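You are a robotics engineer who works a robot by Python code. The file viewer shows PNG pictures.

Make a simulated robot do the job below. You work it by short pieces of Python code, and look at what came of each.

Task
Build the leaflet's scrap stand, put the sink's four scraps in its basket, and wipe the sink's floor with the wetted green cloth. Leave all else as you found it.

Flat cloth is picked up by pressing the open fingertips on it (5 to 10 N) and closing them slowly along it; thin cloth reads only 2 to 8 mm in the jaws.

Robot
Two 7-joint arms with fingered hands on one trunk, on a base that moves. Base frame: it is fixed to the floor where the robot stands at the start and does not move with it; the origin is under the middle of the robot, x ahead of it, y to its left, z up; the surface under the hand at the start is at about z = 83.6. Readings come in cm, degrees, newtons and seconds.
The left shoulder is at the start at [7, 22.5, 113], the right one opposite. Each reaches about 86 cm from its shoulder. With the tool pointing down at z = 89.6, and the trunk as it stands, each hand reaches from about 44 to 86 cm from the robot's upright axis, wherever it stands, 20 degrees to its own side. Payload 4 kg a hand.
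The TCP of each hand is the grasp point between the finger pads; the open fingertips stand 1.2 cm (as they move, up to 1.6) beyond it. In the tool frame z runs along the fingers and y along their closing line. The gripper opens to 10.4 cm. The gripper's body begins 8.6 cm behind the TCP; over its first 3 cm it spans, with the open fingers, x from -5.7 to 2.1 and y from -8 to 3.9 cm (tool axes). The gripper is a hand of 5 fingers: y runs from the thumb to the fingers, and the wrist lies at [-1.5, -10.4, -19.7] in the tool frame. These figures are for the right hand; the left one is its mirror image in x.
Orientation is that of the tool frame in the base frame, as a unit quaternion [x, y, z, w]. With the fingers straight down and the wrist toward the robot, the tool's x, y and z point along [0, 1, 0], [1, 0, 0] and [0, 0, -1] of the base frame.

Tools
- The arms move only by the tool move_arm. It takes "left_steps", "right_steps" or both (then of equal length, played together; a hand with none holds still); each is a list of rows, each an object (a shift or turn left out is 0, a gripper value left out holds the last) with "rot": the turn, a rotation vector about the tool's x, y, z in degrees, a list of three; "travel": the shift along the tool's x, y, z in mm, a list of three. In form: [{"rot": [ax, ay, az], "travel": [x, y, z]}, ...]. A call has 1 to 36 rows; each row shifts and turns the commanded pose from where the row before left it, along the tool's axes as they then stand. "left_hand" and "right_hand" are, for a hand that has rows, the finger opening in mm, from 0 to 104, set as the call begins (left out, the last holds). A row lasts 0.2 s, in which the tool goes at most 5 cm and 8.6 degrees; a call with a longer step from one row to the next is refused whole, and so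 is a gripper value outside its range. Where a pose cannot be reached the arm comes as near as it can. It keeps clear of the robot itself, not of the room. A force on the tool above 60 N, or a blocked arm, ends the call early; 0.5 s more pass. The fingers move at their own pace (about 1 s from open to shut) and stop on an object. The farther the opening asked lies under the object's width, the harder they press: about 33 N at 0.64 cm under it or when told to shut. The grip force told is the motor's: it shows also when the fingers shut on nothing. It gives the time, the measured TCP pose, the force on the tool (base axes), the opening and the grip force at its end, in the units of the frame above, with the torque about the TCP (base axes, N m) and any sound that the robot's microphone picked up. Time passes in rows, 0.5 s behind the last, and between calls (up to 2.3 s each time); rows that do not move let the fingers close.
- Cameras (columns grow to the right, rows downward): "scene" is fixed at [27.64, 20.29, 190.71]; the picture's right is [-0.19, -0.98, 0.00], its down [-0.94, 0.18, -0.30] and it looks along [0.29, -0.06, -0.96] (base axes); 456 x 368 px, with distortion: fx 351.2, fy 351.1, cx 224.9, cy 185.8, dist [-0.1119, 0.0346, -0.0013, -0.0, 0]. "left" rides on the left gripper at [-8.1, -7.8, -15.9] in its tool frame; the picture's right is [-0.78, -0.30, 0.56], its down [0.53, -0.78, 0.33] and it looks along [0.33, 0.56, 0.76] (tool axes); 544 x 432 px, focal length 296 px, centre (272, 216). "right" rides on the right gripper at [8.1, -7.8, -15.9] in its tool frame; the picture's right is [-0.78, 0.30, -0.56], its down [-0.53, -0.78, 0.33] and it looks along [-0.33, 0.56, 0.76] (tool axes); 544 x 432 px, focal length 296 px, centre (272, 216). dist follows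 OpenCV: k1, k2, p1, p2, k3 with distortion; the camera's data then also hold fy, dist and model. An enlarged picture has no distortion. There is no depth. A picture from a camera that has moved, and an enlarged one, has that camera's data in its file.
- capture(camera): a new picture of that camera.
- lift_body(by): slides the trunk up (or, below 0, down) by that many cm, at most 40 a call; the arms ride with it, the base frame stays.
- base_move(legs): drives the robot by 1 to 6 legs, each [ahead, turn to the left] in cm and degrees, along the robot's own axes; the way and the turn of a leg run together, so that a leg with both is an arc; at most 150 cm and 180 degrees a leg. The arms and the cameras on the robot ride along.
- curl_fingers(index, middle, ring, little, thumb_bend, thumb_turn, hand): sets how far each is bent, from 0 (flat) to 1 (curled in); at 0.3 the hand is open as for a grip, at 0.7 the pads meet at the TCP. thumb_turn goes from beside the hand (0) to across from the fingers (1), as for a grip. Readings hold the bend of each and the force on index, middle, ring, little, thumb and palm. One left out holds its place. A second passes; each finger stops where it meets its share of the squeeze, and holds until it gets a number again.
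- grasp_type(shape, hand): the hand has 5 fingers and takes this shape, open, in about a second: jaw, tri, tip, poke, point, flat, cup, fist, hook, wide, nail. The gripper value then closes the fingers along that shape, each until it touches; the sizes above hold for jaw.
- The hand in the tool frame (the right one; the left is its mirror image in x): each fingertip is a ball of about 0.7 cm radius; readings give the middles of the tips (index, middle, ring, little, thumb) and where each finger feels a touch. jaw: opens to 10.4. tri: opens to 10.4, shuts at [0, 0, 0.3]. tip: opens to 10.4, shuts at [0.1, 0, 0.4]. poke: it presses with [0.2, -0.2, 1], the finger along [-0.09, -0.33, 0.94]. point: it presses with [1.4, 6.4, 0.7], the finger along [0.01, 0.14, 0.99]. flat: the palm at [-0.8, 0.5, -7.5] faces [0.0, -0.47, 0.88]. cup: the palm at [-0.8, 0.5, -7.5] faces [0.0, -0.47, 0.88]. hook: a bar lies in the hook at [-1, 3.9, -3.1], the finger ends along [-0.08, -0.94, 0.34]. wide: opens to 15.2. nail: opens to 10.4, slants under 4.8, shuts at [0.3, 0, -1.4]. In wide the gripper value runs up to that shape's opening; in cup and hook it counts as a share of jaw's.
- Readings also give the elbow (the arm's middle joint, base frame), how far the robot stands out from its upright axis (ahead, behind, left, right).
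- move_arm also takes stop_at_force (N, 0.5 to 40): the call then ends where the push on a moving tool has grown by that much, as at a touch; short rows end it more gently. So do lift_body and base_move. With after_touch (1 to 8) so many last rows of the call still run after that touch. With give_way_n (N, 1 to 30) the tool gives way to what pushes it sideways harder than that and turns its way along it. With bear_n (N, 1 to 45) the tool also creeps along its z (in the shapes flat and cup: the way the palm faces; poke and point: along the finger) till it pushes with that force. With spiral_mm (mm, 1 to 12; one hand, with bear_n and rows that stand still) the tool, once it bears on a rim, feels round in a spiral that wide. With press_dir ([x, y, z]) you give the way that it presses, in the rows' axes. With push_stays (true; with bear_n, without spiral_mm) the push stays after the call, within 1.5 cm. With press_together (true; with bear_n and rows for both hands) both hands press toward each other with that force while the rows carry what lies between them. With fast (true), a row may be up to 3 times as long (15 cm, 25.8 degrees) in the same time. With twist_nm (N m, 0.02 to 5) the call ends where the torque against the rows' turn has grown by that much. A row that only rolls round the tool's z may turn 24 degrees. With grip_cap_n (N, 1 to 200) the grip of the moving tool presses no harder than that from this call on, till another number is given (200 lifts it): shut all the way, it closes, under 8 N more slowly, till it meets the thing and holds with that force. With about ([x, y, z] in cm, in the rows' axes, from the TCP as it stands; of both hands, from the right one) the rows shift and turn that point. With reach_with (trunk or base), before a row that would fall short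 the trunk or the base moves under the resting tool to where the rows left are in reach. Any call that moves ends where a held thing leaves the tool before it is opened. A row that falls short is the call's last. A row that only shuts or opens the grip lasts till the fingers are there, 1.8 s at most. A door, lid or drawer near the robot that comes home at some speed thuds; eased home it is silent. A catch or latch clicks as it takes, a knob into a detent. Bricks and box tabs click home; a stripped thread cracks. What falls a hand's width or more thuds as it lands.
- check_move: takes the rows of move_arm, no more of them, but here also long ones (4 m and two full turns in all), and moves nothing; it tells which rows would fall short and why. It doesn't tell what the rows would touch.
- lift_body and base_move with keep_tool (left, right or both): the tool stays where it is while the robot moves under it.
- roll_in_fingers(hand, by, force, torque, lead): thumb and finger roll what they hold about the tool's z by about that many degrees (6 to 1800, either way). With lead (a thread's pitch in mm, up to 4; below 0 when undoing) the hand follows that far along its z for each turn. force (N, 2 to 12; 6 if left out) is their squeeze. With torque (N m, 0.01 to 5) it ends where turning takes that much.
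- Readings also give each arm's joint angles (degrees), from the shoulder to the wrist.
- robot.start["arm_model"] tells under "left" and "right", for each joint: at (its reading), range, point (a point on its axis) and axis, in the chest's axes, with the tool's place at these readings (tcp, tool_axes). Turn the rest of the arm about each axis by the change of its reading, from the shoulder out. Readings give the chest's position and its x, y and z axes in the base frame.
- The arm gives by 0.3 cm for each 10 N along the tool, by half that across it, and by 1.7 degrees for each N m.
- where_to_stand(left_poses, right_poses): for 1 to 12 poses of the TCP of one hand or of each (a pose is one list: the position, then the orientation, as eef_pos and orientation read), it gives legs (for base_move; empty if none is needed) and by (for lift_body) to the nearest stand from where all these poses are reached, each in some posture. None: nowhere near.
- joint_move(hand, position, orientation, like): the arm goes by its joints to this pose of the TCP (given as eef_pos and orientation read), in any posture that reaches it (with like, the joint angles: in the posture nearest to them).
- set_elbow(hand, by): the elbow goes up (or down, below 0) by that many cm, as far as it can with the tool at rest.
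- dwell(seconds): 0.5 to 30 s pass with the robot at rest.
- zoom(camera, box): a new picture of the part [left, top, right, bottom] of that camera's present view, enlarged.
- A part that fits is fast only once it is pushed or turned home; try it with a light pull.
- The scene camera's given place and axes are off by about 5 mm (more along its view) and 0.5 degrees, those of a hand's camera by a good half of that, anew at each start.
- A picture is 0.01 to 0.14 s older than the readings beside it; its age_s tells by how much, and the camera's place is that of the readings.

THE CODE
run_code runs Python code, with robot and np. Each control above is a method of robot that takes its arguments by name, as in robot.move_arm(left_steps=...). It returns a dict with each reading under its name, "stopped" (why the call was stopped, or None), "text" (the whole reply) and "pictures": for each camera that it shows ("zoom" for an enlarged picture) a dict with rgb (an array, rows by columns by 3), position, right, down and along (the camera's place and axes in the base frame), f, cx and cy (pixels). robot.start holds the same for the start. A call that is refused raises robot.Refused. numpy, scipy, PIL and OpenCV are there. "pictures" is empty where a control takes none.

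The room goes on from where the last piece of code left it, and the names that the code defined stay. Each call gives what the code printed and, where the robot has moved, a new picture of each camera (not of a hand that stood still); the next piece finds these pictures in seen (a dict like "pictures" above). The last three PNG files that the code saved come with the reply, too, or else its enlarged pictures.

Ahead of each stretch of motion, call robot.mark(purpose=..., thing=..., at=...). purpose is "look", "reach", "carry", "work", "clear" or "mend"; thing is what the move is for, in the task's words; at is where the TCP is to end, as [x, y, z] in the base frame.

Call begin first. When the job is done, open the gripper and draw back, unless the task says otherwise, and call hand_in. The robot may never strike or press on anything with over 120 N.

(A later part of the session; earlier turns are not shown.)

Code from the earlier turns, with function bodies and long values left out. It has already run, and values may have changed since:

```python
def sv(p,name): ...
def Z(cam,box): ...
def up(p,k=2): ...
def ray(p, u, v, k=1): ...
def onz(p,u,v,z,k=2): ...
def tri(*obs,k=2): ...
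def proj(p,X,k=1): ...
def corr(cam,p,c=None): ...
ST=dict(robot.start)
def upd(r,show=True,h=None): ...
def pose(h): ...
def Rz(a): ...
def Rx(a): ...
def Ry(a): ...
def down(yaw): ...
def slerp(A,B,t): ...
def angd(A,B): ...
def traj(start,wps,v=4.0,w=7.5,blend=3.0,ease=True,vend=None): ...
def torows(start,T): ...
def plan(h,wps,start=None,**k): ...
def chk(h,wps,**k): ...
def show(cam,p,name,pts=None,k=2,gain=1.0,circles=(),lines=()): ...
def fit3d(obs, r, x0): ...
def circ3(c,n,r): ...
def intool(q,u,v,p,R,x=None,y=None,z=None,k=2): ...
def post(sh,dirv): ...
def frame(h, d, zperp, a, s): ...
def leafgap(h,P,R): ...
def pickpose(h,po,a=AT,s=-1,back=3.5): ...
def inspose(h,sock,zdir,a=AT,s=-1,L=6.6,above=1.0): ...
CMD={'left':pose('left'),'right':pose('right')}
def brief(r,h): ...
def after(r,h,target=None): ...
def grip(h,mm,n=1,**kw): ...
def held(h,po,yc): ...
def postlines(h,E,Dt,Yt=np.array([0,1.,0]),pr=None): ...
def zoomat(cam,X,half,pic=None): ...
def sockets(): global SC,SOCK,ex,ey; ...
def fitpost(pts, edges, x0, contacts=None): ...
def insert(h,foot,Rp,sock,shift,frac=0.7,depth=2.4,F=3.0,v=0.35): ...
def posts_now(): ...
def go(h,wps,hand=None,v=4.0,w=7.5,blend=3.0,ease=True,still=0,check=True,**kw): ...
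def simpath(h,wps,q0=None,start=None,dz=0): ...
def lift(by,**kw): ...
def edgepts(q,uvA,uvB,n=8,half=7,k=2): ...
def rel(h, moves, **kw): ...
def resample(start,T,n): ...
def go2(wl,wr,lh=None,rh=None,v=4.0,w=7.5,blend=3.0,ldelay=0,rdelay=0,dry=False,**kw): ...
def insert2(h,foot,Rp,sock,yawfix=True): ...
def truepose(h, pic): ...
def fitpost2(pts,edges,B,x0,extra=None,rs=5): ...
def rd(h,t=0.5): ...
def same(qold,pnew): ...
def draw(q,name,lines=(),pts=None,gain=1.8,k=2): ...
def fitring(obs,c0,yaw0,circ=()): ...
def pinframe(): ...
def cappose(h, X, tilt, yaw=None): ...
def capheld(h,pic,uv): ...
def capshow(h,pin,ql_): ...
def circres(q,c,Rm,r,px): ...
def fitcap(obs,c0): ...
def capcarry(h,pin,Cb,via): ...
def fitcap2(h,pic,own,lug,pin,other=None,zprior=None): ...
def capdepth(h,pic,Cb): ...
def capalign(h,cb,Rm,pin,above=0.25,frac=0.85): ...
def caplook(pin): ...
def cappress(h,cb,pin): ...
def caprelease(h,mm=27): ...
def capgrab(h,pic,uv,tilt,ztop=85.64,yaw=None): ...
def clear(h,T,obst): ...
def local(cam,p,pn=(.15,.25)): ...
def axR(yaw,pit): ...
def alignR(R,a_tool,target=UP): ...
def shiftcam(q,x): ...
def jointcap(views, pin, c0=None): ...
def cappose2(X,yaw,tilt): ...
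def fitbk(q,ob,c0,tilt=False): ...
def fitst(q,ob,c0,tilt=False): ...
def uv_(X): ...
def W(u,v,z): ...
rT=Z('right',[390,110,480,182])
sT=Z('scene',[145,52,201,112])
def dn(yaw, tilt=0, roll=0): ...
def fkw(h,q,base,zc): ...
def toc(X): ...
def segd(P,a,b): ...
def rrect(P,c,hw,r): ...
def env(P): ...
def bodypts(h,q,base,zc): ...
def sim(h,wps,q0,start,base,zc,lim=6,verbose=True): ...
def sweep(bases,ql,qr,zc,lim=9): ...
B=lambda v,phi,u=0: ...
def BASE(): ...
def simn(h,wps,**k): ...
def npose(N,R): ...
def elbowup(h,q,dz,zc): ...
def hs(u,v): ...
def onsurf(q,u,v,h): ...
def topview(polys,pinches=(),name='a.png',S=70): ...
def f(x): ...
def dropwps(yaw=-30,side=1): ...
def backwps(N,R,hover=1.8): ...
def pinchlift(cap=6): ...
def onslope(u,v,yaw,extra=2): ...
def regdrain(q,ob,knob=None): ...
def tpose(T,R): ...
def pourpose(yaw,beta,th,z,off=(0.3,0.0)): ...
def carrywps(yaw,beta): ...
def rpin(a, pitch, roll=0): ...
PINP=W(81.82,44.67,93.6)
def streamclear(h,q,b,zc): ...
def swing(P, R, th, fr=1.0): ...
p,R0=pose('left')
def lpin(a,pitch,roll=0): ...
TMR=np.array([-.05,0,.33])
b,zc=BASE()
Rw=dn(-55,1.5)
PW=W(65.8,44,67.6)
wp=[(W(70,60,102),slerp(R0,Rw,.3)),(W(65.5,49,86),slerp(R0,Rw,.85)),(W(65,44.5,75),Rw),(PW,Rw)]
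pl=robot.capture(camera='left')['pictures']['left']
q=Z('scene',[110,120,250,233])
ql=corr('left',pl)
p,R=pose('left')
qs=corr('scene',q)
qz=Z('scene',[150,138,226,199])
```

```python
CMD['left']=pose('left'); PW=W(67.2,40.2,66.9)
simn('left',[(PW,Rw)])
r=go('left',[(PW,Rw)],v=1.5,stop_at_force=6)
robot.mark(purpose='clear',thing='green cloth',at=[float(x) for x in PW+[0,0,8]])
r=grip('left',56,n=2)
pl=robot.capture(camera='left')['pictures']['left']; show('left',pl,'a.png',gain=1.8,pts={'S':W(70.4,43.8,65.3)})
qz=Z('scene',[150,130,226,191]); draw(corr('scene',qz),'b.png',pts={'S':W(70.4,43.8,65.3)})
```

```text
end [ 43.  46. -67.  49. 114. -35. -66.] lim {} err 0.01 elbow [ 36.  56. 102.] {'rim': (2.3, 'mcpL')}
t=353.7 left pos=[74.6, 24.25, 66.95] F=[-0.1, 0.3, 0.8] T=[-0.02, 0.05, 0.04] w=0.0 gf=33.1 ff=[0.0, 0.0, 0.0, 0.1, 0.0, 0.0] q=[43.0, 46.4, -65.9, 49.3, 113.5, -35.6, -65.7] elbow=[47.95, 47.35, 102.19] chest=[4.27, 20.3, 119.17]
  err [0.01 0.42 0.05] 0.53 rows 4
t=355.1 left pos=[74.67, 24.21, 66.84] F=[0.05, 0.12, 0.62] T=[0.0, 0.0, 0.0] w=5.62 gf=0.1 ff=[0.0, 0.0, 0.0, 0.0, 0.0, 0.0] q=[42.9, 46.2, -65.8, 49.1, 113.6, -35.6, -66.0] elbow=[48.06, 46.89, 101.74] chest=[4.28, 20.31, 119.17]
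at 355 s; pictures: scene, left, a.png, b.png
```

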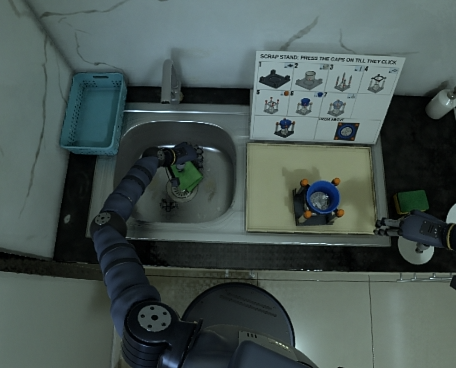

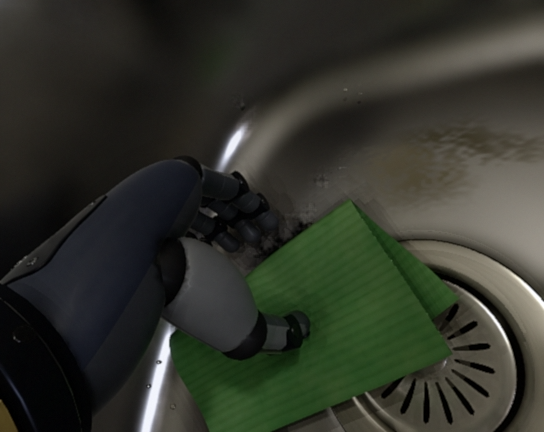

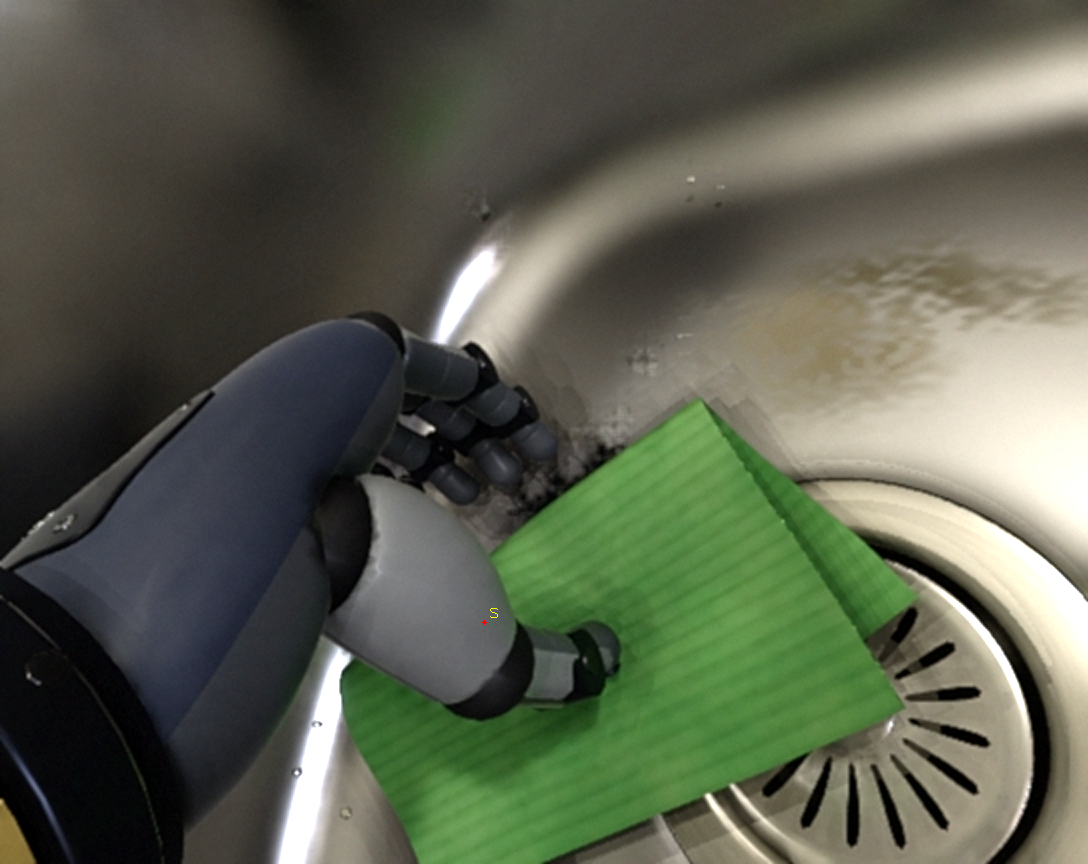

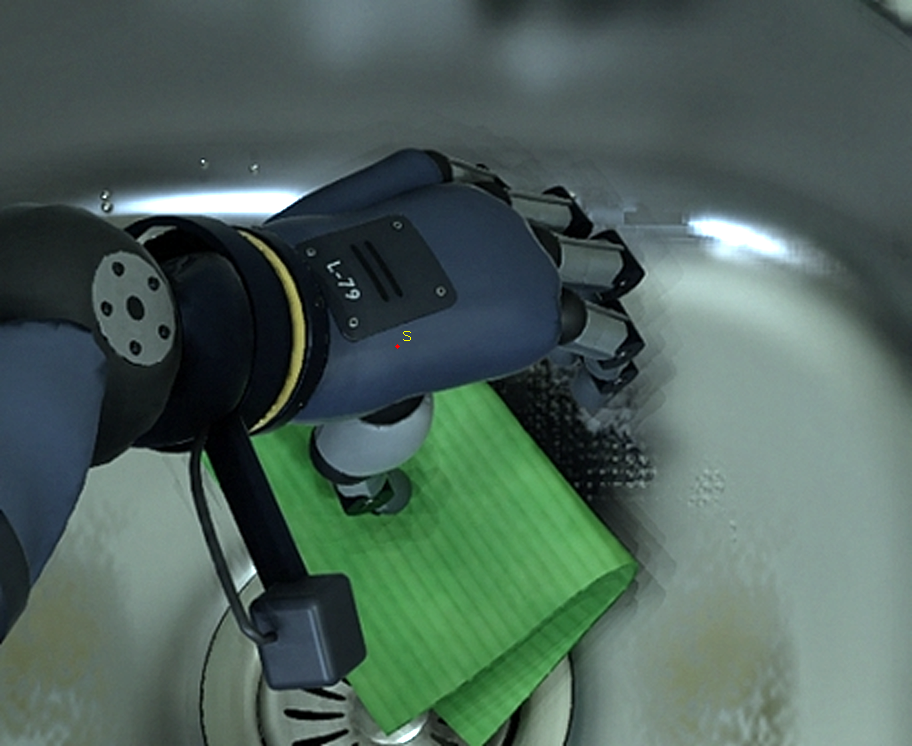

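```python
CMD['left']=pose('left'); p,R0=pose('left')
Rt=lpin(-18,36,18); PT=PINP-Rt@TMR
wp=[(W(66,42,75),R0),(W(68,48,90),slerp(R0,Rt,.6)),(PT-5*Rt[:,2],Rt)]
q1=simn('left',wp); b,zc=BASE(); sim('left',[(PT,Rt)],q1,None,b,zc)
robot.mark(purpose='reach',thing='tap lever',at=[float(x) for x in PT])
r=go('left',wp,v=4,w=7,blend=4)
r=robot.grasp_type(shape='tip',hand='left'); upd(r,False); brief(r,'left')
lT=robot.capture(camera='left')['pictures']['left']; show('left',lT,'a.png',gain=1.4,pts={'top':W(81.9,44.7,94.5),'bot':W(81.6,44.6,91.2)})
u_,v_=proj(corr('left',lT),PINP)[0]; lTz=Z('left',[int(u_-55),int(v_-44),int(u_+55),int(v_+44)]); draw(corr('left',lTz),'b.png',pts={'top':W(81.9,44.7,94.5),'bot':W(81.6,44.6,91.2),'P':PINP},gain=1.3)
qz=Z('scene',[110,60,250,233]); draw(corr('scene',qz),'c.png',pts={'S':W(70.4,43.8,65.3)},gain=1.6)
```

```text
end [  45.   62.  -40.   61.  135.  -50. -130.] lim {} err 0.0 elbow [ 34.  63. 108.] {'rim': (2.7, 'mcpL'), 'wallL': (3.9, 'elbow'), 'tap': (1.7, 'mcpL')}
  end [  53.   51.  -41.   43.  132.  -55. -137.] lim {} err 0.0 elbow [ 38.  58. 107.] {'teal': (4.9, 'cam'), 'tap': (1.8, 'pipL')}
t=358.1 left pos=[86.37, 27.0, 97.02] F=[-0.7, 0.0, 0.2] T=[-0.01, -0.02, -0.03] w=5.6 gf=0.1 ff=[0.1, 0.0, 0.0, 0.0, 0.0, 0.0] q=[45.9, 61.6, -39.6, 60.4, 134.8, -49.9, -129.5] elbow=[47.32, 53.74, 108.66] chest=[4.33, 20.2, 119.26]
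  err [ 0.18 -0.09  0.25] 0.13 rows 13
t=359.0 left pos=[86.34, 27.01, 96.98] F=[0.6, 0.2, 0.0] T=[-0.01, -0.02, 0.0] w=9.2 gf=0.0 ff=[0.1, 0.1, 0.0, 0.0, 0.0, 0.0] q=[45.7, 61.7, -39.6, 60.6, 134.9, -49.7, -129.4] elbow=[47.36, 54.31, 108.61] chest=[4.33, 20.21, 119.26]
at 359 s; pictures: scene, left, a.png, b.png, c.png
```

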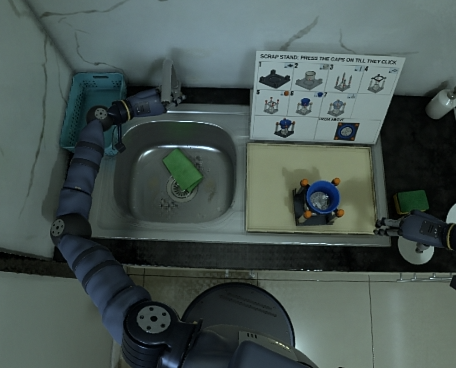

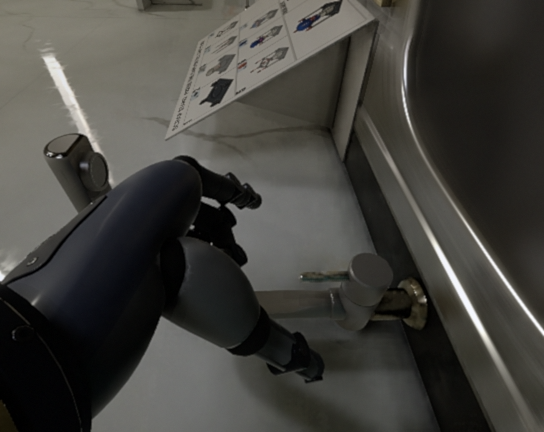

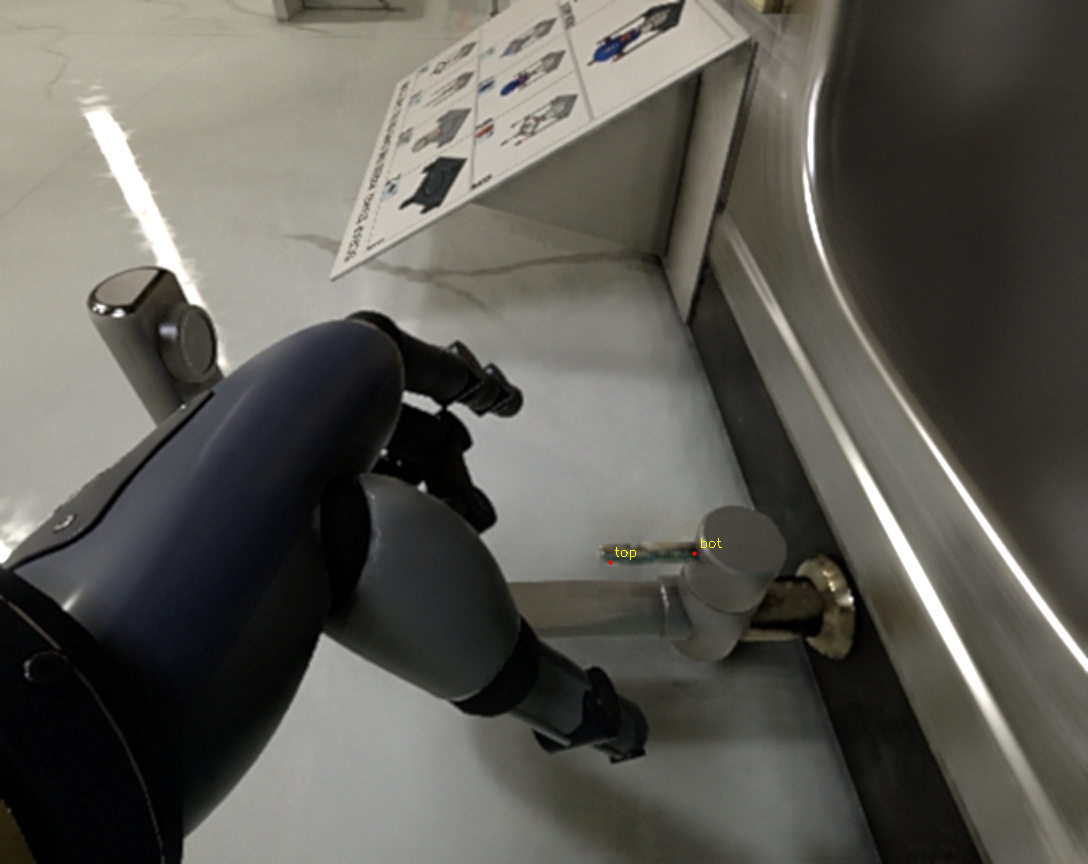

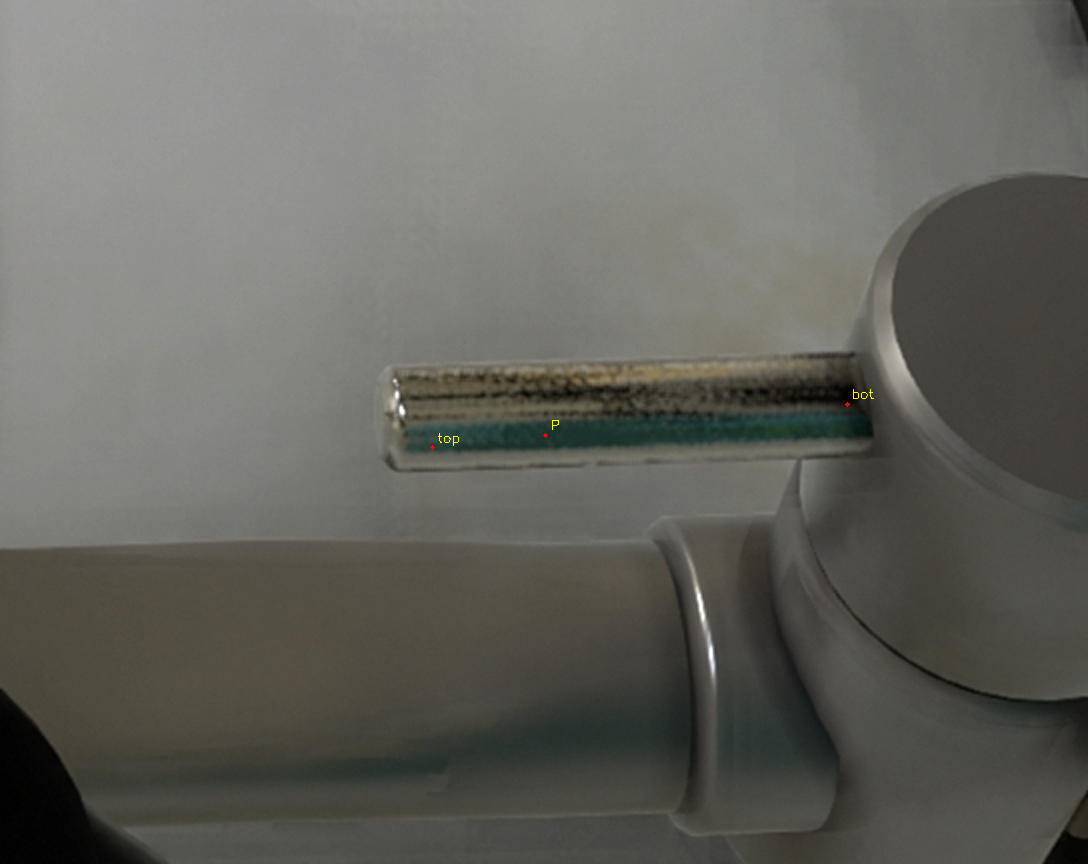

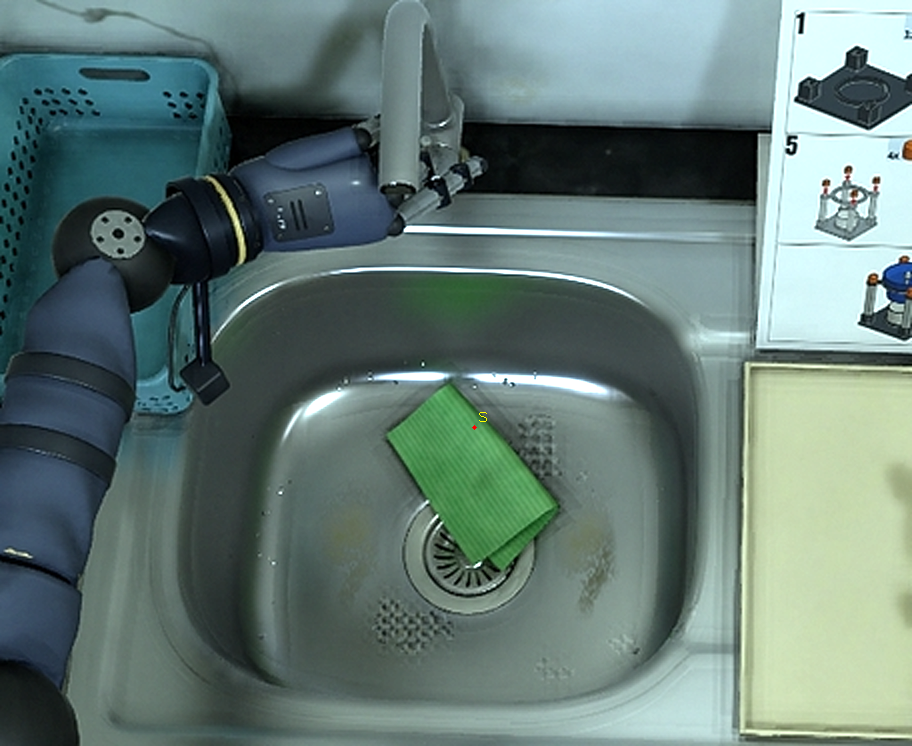

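```python
lSp=Z('left',[30,115,140,203]); sv(np.clip(up(lSp,2)*1.8,0,255).astype(np.uint8),'a.png')
sCl=Z('scene',[150,138,226,199]); sv(np.clip(up(sCl,2)*1.5,0,255).astype(np.uint8),'b.png')
sTp=Z('scene',[135,52,211,113]); sv(np.clip(up(sTp,2)*1.6,0,255).astype(np.uint8),'c.png')
X,e=tri((corr('left',lTz),385,418),(corr('right',rT),616,246)); print('top',uv_(X),e)
X,e=tri((corr('left',lTz),868,403),(corr('right',rT),437,348)); print('bot',uv_(X),e)
X,e=tri((corr('left',lTz),385,418),(corr('scene',sT),452,484)); print('top',uv_(X),e)
```

```text
top [81.6 44.6 94.8] [0.1, 0.1]
bot [81.6 44.6 91. ] [0.01, 0.01]
top [81.4 44.7 94.9] [0.02, 0.02]
at 359 s; pictures: a.png, b.png, c.png
```

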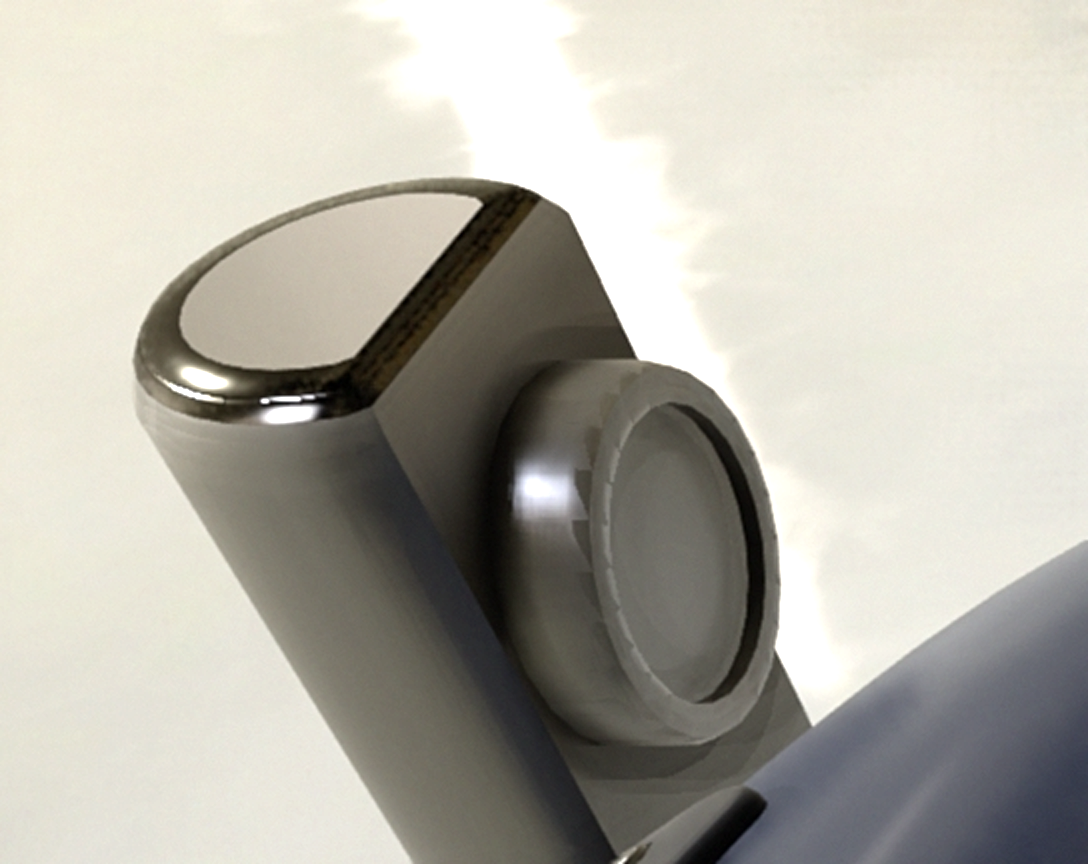

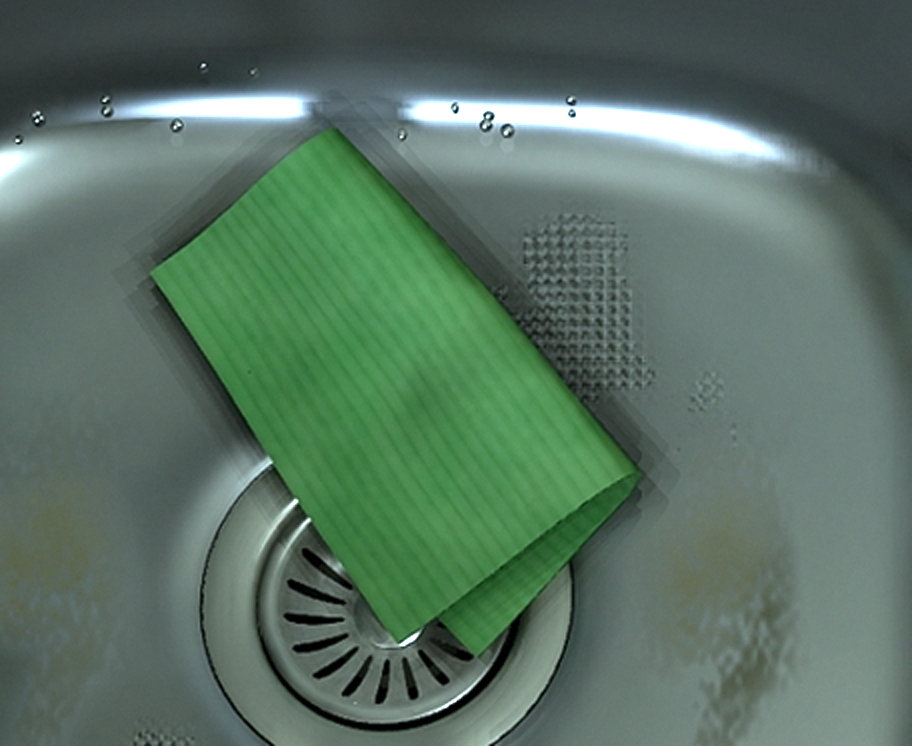

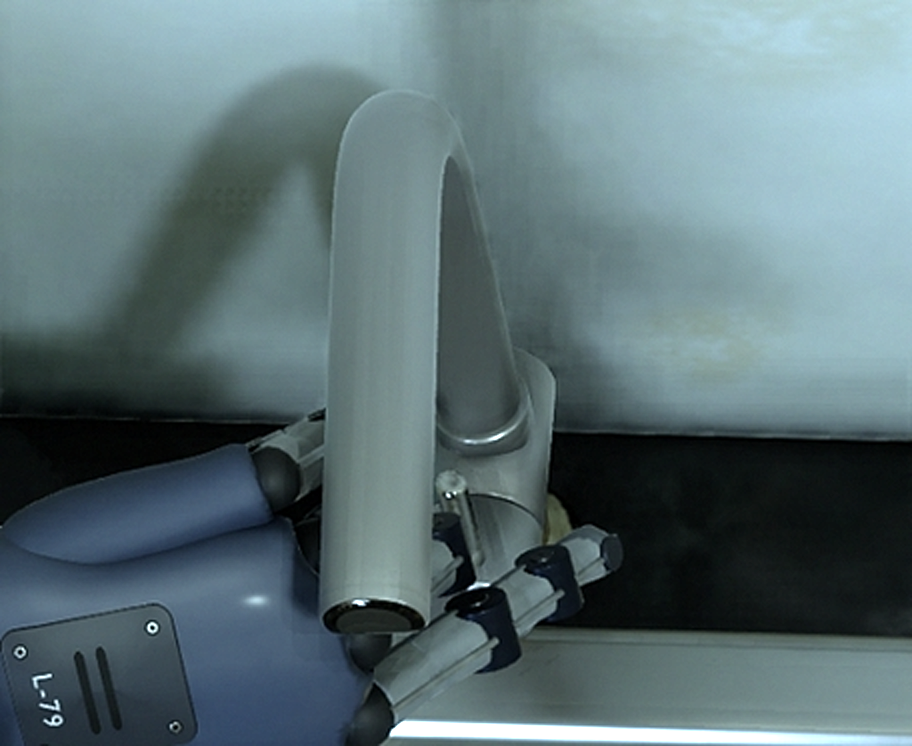

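```python
qL=corr('left',lSp); qS=corr('scene',sTp)
X,e=tri((qL,335,285),(qS,374,619)); print('end face',toc(X).round(2),e)
o,d=ray(qL,683,553,2); oc,dc=toc(o)[0],toc(d)[0]
for vv in (43.6,43.9,44.2,44.5): print(vv,(oc+dc*(vv-oc[1])/dc[1]).round(2))
qC=corr('scene',sCl)
for n,(u,v,z) in dict(far1=(335,130,66.6),far2=(640,475,66.0),mid=(470,268,66.1),nearL=(152,274,65.5),nearR=(402,641,65.0),under=(480,652,64.8)).items(): print(n,uv_(onz(qC,u,v,z)))
for u_ in (71,72,73): print(u_,proj(qC,W(u_,44,66.3),2))
# ellipse of the outlet
pts=[(640,365),(700,393),(755,470),(778,560),(772,660),(740,720),(700,742),(640,705),(603,620),(592,520),(603,430)]
```

```text
end face [[ 69.96  43.83 107.34]] [0.04, 0.04]
43.6 [ 71.86  43.6  106.52]
43.9 [ 71.63  43.9  106.33]
44.2 [ 71.39  44.2  106.13]
44.5 [ 71.16  44.5  105.94]
far1 [73.9 45.9 66.6]
far2 [62.9 35.6 66. ]
mid [69.6 41.3 66.1]
nearL [69.2 51.5 65.5]
nearR [57.5 42.8 65. ]
under [57.3 40.4 64.8]
71 [[388.91 220.81]]
72 [[391.1  191.66]]
73 [[393.28 162.64]]
at 359 s; pictures: none, as the robot has not moved
```

```python
PINP=W(81.56,44.62,93.8); AX=W(81.6,44.6,89.5)
def streamclear(h,q,b,zc):
    N,X,rr=bodypts(h,q,b,zc); d=np.sqrt((X[:,0]-71.65)**2+(X[:,1]-43.9)**2+np.maximum(X[:,2]-107,0)**2)-rr; i=np.argsort(d)[:2]; return [(round(float(d[j]),1),N[j]) for j in i]
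b,zc=BASE(); CMD['left']=pose('left')
for a,pitch,roll in ((-18,36,18),(-22,38,10),(-15,40,5),(-25,36,5)):
    Rt=lpin(a,pitch,roll); PT=PINP-Rt@TMR
    print(a,pitch,roll); q1=simn('left',[(PT,Rt)],lim=4); print('   ',streamclear('left',q1,b,zc))
    for th in (35,-35):
        q2=sim('left',[swing(PT,Rt,th*k/3,.4) for k in(1,2,3)],q1,None,b,zc,lim=4); print('   ',th,streamclear('left',q2,b,zc))
```

```text
-18 36 18
  end [  52.   52.  -41.   45.  132.  -55. -136.] lim {} err 0.0 elbow [ 37.  59. 107.] {'tap': (2.0, 'mcpL')}
    [(1.8, 'mcpI'), (3.2, 'palm')]
  end [  57.   54.  -52.   55.  118.  -46. -124.] lim {} err 0.0 elbow [ 38.  59. 109.] {'tap': (2.2, 'pipL')}
    35 [(-0.5, 'palm'), (1.4, 'palmL')]
  end [  56.   45.  -34.   21.  141.  -70. -147.] lim {} err 0.01 elbow [ 40.  55. 107.] {'tap': (2.2, 'pipL'), 'teal': (1.8, 'cam')}
    -35 [(3.1, 'mcpI'), (5.9, 'pipI')]
-22 38 10
  end [  61.   48.  -45.   32.  126.  -67. -143.] lim {} err 0.01 elbow [ 40.  56. 109.] {'tap': (1.9, 'mcpL'), 'teal': (4.0, 'cam')}
    [(1.6, 'mcpI'), (3.8, 'palm')]
  end [  63.   50.  -54.   46.  114.  -58. -131.] lim {} err 0.0 elbow [ 40.  57. 110.] {'tap': (1.9, 'palmL')}
    35 [(0.3, 'palm'), (2.0, 'palmL')]
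  end [  56.   44.  -23.   24.  123.  -78. -147.] lim {4: 5} err 1.87 elbow [ 40.  55. 107.] {'teal': (0.9, 'cam'), 'tap': (2.2, 'pipL')}
    -35 [(1.5, 'mcpI'), (3.7, 'pipI')]
-15 40 5
  end [  59.   51.  -47.   43.  123.  -59. -134.] lim {} err 0.0 elbow [ 39.  58. 109.] {'tap': (1.8, 'mcpL')}
    [(1.8, 'mcpI'), (2.7, 'palm')]
  end [  63.   52.  -57.   53.  108.  -52. -122.] lim {} err 0.0 elbow [ 39.  58. 111.] {'tap': (0.6, 'heel')}
    35 [(-0.4, 'palm'), (1.4, 'heel')]
  end [  62.   44.  -40.   17.  132.  -74. -149.] lim {} err 0.01 elbow [ 41.  54. 109.] {'tap': (2.1, 'pipL'), 'teal': (0.9, 'cam')}
    -35 [(2.9, 'mcpI'), (5.7, 'pipI')]
-25 36 5
  end [  66.   44.  -46.   22.  124.  -75. -153.] lim {} err 0.01 elbow [ 42.  54. 111.] {'tap': (1.8, 'mcpL'), 'teal': (2.9, 'cam')}
    [(1.4, 'mcpI'), (4.3, 'palm')]
  end [  65.   48.  -54.   41.  114.  -64. -140.] lim {} err 0.01 elbow [ 41.  56. 111.] {'teal': (3.9, 'cam'), 'tap': (2.0, 'palmL')}
    35 [(0.7, 'palm'), (2.0, 'palmL')]
  end [  57.   42.  -15.   22.  114.  -84. -153.] lim {4: 5} err 3.02 elbow [ 40.  55. 107.] {'teal': (0.0, 'cam'), 'tap': (2.7, 'pipL')}
    -35 [(1.3, 'mcpI'), (2.4, 'pipI')]
at 359 s; pictures: none, as the robot has not moved
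```

```python
Rt=lpin(-18,36,18); PT=PINP-Rt@TMR
r=go('left',[(PT,Rt)],hand=20,v=1.5,stop_at_force=5)
p,R=pose('left'); T=np.array(ST['left_fingertips']); print(toc(p+T@R.T).round(2)); print('pin in tool',R.T@(PINP-p))
lz=Z('left',[224,215,354,319]); draw(corr('left',lz),'a.png',pts={'P':PINP,'mid':p+R@(T[0]+T[4])/2},gain=1.5)
q=Z('scene',[135,62,211,123]); sv(np.clip(up(q,2)*1.6,0,255).astype(np.uint8),'b.png')
```

```text
t=361.6 left pos=[89.31, 25.05, 93.88] F=[-0.3, 0.2, -0.1] T=[0.02, -0.03, 0.01] w=2.06 gf=0.1 ff=[0.1, 0.1, 0.0, 0.0, 0.0, 0.1] q=[51.8, 51.9, -40.0, 44.9, 131.4, -54.8, -135.4] elbow=[49.84, 48.5, 107.32] chest=[4.35, 20.19, 119.26]
  err [-0.07  0.05 -0.15] 0.25 rows 5
[[ 81.41  42.92  93.98]
 [ 78.33  46.4   97.27]
 [ 78.74  47.02  98.86]
 [ 78.93  47.66 100.13]
 [ 81.7   46.4   93.25]]
pin in tool [0.12 0.06 0.31]
at 362 s; pictures: scene, left, a.png, b.png
```

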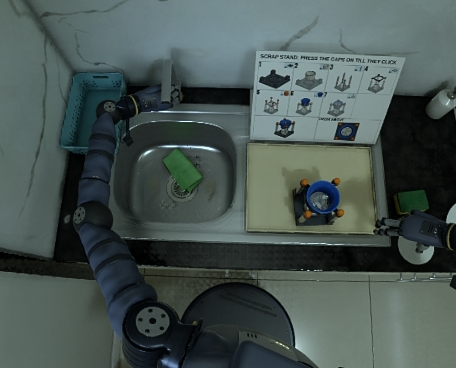

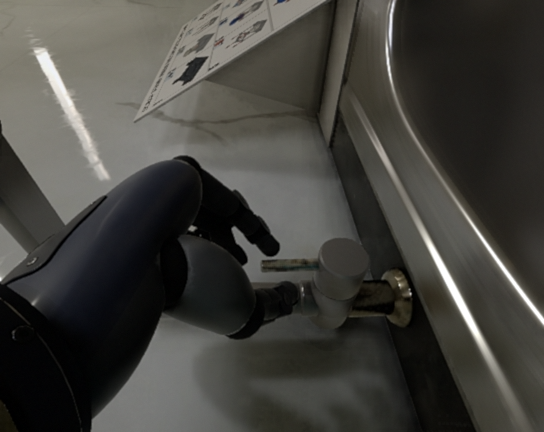

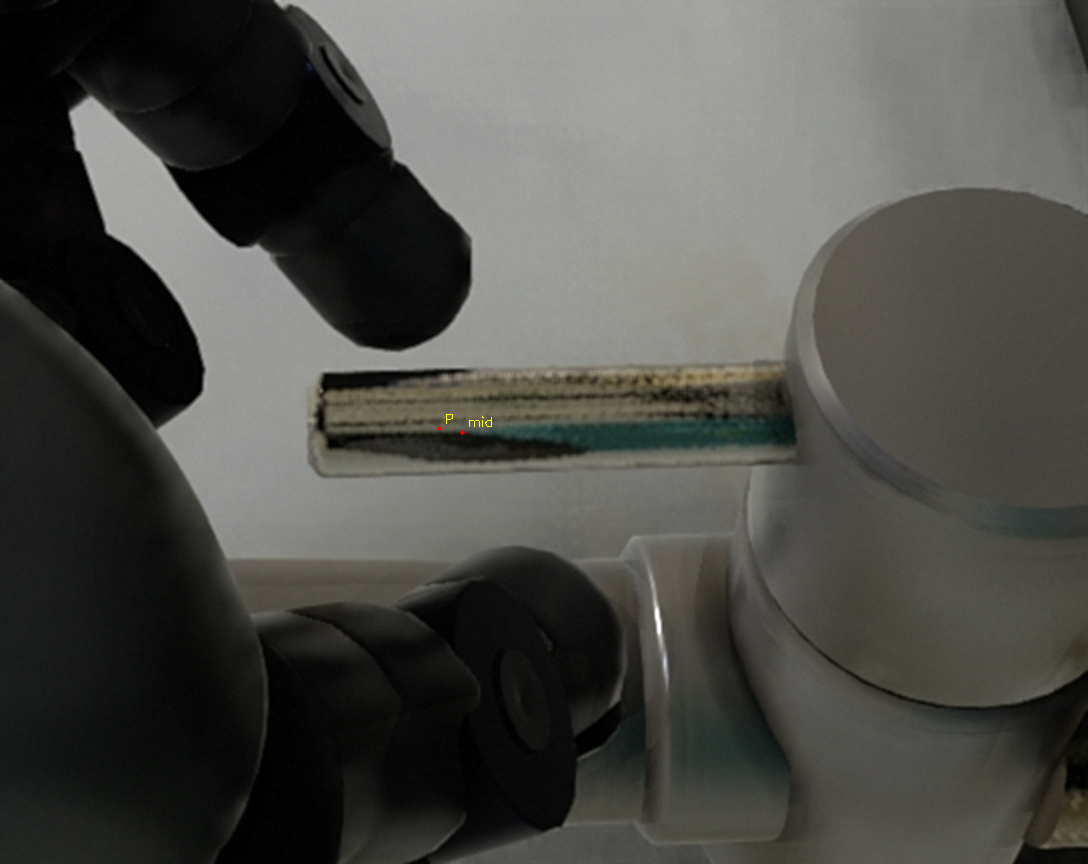

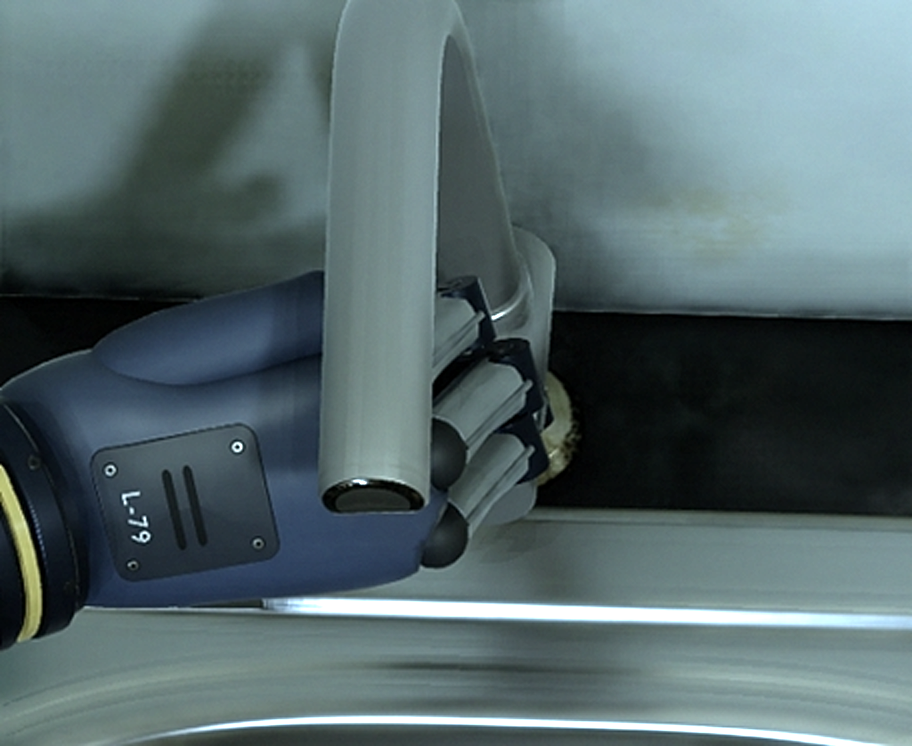

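```python
r=grip('left',0,n=3,grip_cap_n=14)
LP0=pose('left'); CMD['left']=pose('left'); P0,Rp0=LP0
T=np.array(ST['left_fingertips']); print(toc(P0+T@Rp0.T).round(2))
wp=[swing(P0,Rp0,-th,.3) for th in (5,10,15)]
robot.mark(purpose='work',thing='tap lever, opening',at=[float(x) for x in wp[-1][0]])
r=go('left',wp,v=.25,w=2,ease=False,stop_at_force=7)
p,R=pose('left'); print(toc(p-P0).round(2), toc(np.array(r['left_ft_force'])).round(1)); T=np.array(ST['left_fingertips']); print(toc(p+T@R.T).round(2))
lz=Z('left',[224,215,384,343]); draw(corr('left',lz),'a.png',pts={'P':PINP,'top':W(81.56,44.62,94.85)},gain=1.5)
```

```text
t=364.1 left pos=[89.31, 25.06, 93.87] F=[0.43, -0.36, 0.08] T=[-0.02, -0.05, 0.02] w=0.58 gf=14.2 ff=[13.4, 0.1, 0.1, 0.0, 12.6, 0.0] q=[51.8, 51.9, -40.1, 44.9, 131.4, -54.7, -135.3] elbow=[49.84, 48.5, 107.32] chest=[4.35, 20.19, 119.26]
  tips [[-0.21, 0.81, 0.38], [0.88, -0.2, -5.96], [2.5, -0.43, -6.52], [3.65, -0.59, -6.95], [-0.05, -0.86, 0.14]] touch [[-0.1, 0.56, 0.28], None, None, None, [-0.1, -0.27, 0.27]]
[[ 81.32  43.85  93.68]
 [ 77.25  46.52  98.02]
 [ 77.87  47.07  99.53]
 [ 78.28  47.47 100.63]
 [ 81.43  45.53  93.54]]
t=365.8 left pos=[89.39, 25.42, 93.9] F=[0.8, -5.5, 0.4] T=[-0.02, -0.03, -0.01] w=0.53 gf=14.4 ff=[12.9, 0.1, 0.0, 0.0, 9.6, 0.0] q=[51.9, 50.0, -37.3, 39.9, 134.0, -58.8, -138.4] elbow=[49.87, 47.5, 106.89] chest=[4.29, 20.21, 119.31]
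  tips [[-0.31, 1.09, 0.41], [0.88, -0.2, -5.96], [2.47, -0.37, -6.54], [3.69, -0.48, -7.08], [-0.03, -0.71, 0.34]] touch [[-0.21, 0.71, 0.36], None, None, None, [-0.16, -0.21, 0.33]]
  >> stopped in row 5 (left hand): the force on the tool changed by as much as was asked; the commanded pose now lies on the row's line, as far along as the tool got
  err [-0.17 -0.7   0.19] 0.88 rows 5
[[-0.    0.37  0.03]] [[ 2.  -5.2  0.4]]
[[ 81.22  43.92  93.78]
 [ 77.28  47.24  97.91]
 [ 77.87  47.84  99.39]
 [ 78.24  48.31 100.59]
 [ 81.58  45.68  93.46]]
at 366 s; pictures: scene, left, a.png
```

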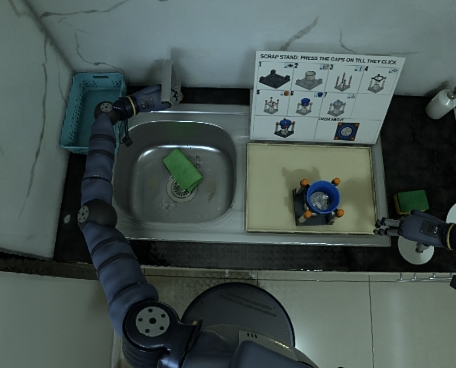

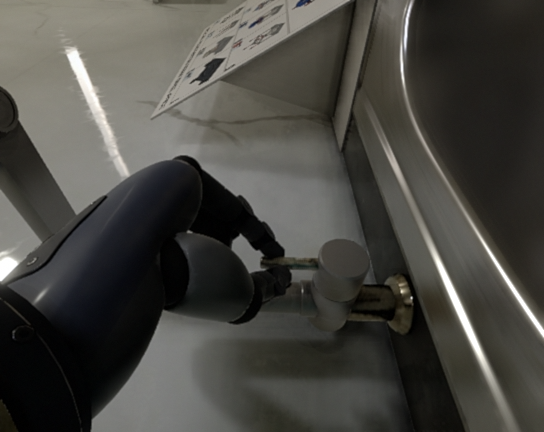

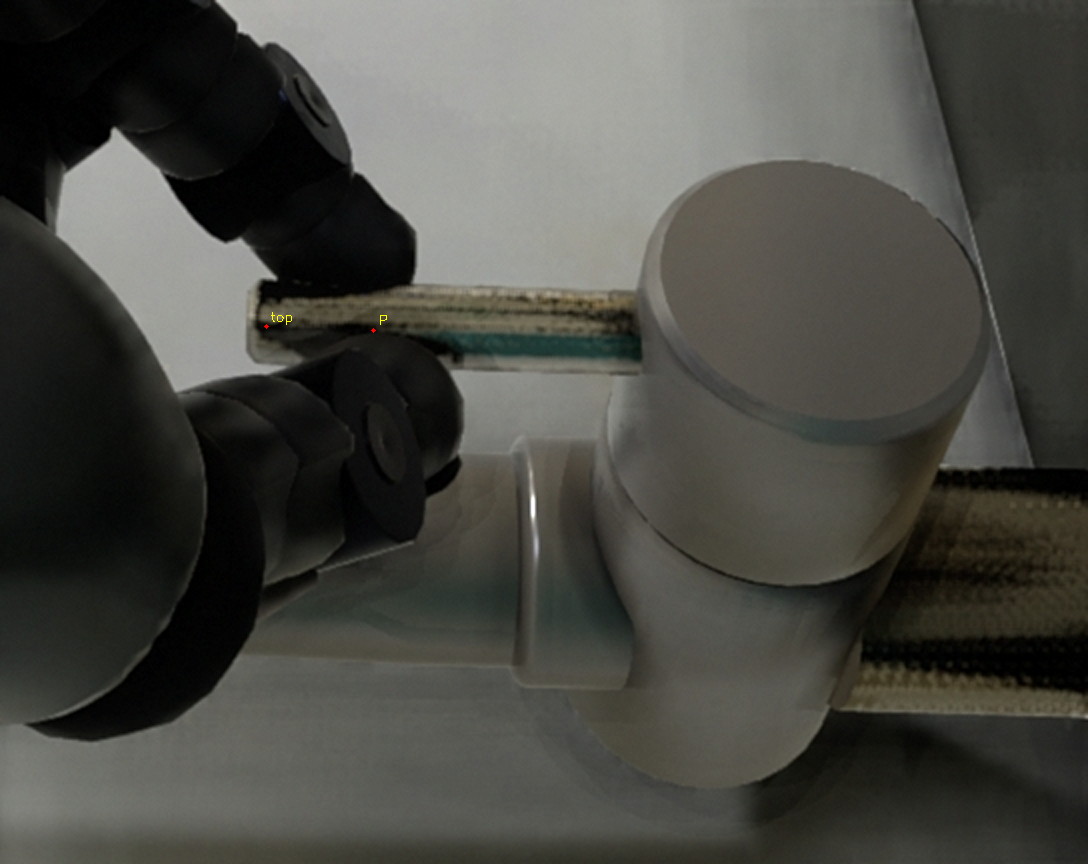

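```python
CMD['left']=pose('left')
wp=[swing(P0,Rp0,th,.3) for th in (0,5,10,15)]
robot.mark(purpose='work',thing='tap lever, opening',at=[float(x) for x in wp[-1][0]])
r=go('left',wp,v=.25,w=2,ease=False,stop_at_force=12)
p,R=pose('left'); print(toc(p-P0).round(2), toc(np.array(r['left_ft_force'])).round(1)); T=np.array(ST['left_fingertips']); print(toc(p+T@R.T).round(2))
lz=Z('left',[224,215,384,343]); draw(corr('left',lz),'a.png',pts={'P':PINP,'top':W(81.56,44.62,94.85)},gain=1.5)
q=Z('scene',[110,60,250,233]); sv(np.clip(up(q,2)*1.6,0,255).astype(np.uint8),'b.png')
```

```text
t=367.8 left pos=[89.26, 24.45, 93.93] F=[0.2, 1.8, 0.6] T=[0.04, -0.01, -0.02] w=0.46 gf=13.5 ff=[11.9, 0.1, 0.0, 0.1, 14.3, 0.0] q=[52.1, 53.1, -42.3, 50.2, 125.7, -50.2, -130.8] elbow=[49.5, 49.11, 107.61] chest=[4.34, 20.24, 119.26]
  tips [[-0.07, 0.82, 0.39], [0.88, -0.2, -5.96], [2.47, -0.37, -6.54], [3.69, -0.48, -7.08], [0.01, -0.95, 0.33]] touch [[-0.08, 0.42, 0.14], None, None, None, [-0.12, -0.45, 0.31]]
  err [0.2  0.45 0.18] 0.86 rows 7
[[ 0.09 -0.61  0.06]] [[-0.2  1.8  0.6]]
[[ 81.51  43.26  93.77]
 [ 77.3   45.5   98.19]
 [ 77.86  45.88  99.75]
 [ 78.22  46.16 101.01]
 [ 81.71  45.01  93.58]]
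at 369 s; pictures: scene, left, a.png, b.png
```

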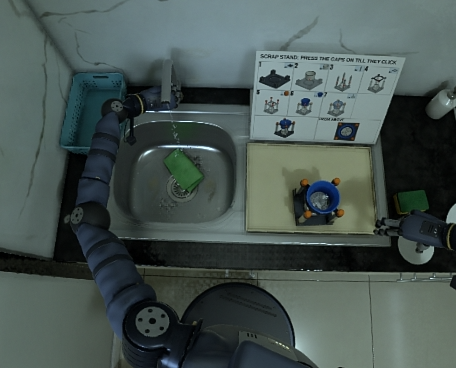

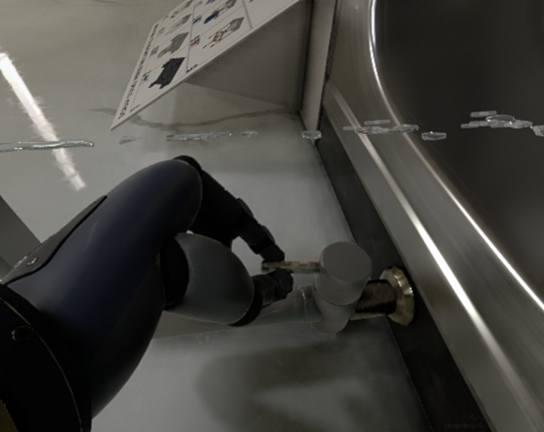

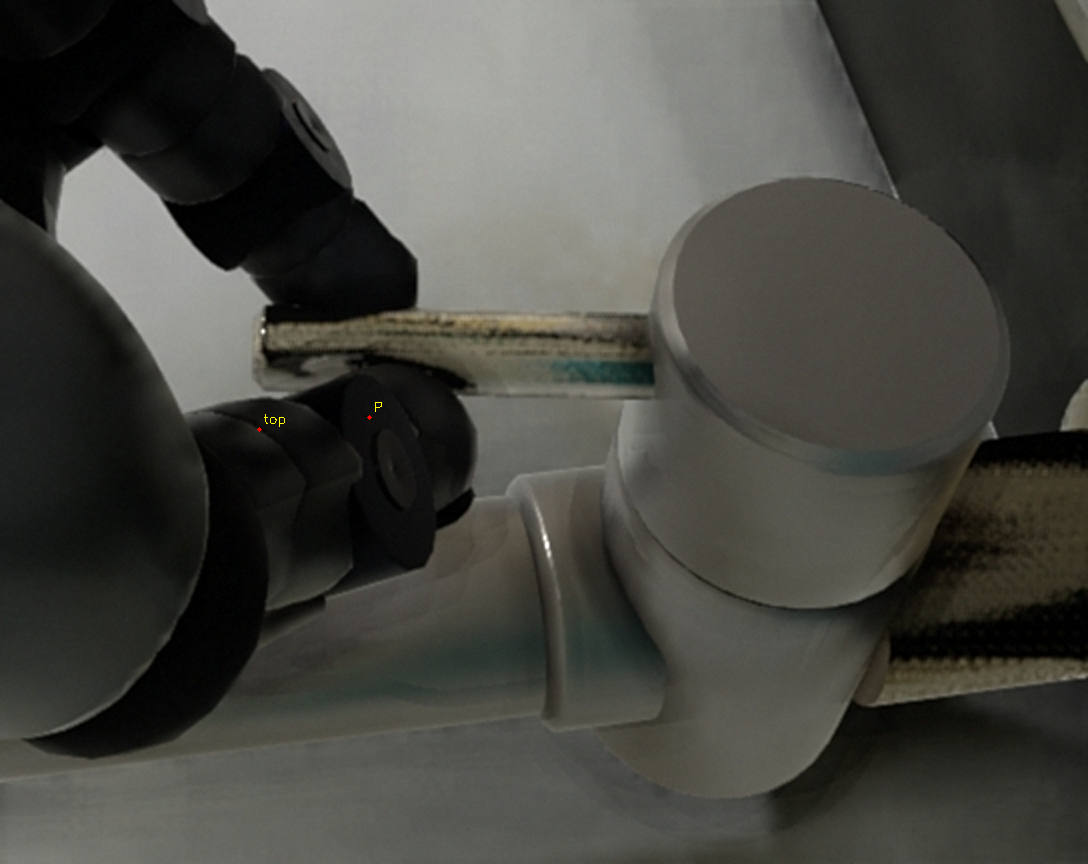

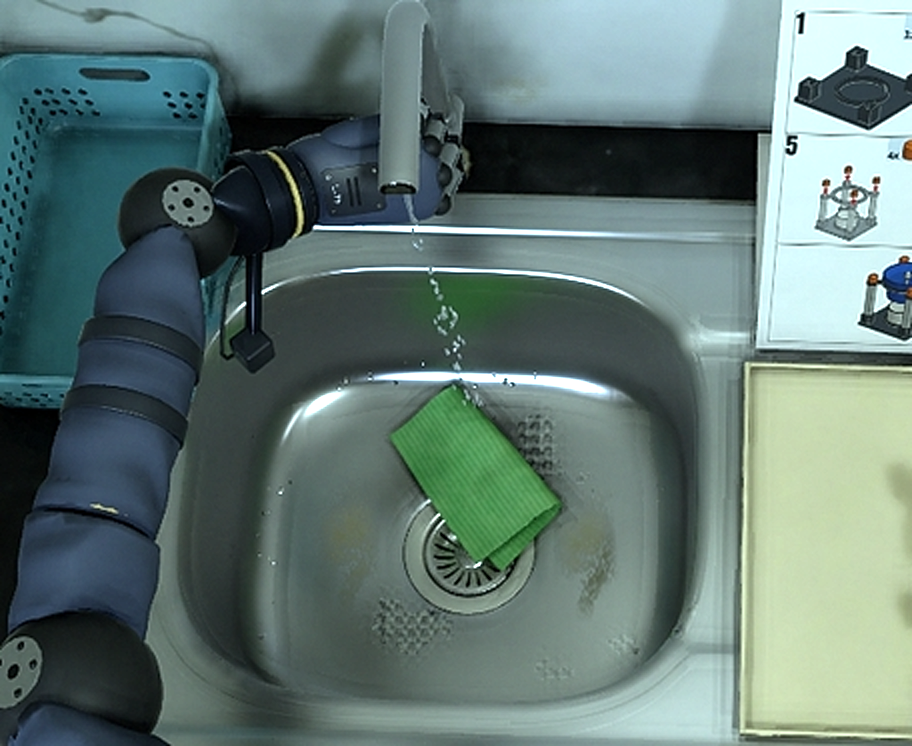

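```python
q=Z('scene',[150,138,226,199]); sv(np.clip(up(q,2)*1.5,0,255).astype(np.uint8),'a.png')
def green(q):
    im=q['rgb'].astype(float); m=(im[...,1]>im[...,0]*1.35)&(im[...,1]>im[...,2]*1.3); return m.sum(),im[m].mean(0).round(1), im[300:340,350:420].mean((0,1)).round(1)
print(green(sCl),green(q))
```

```text
(np.int64(34366), array([45.6, 86.9, 49.3]), array([71. , 81.8, 75.2])) (np.int64(34122), array([43.1, 82.9, 46.2]), array([71.1, 81.9, 75.3]))
at 372 s; pictures: a.png
```

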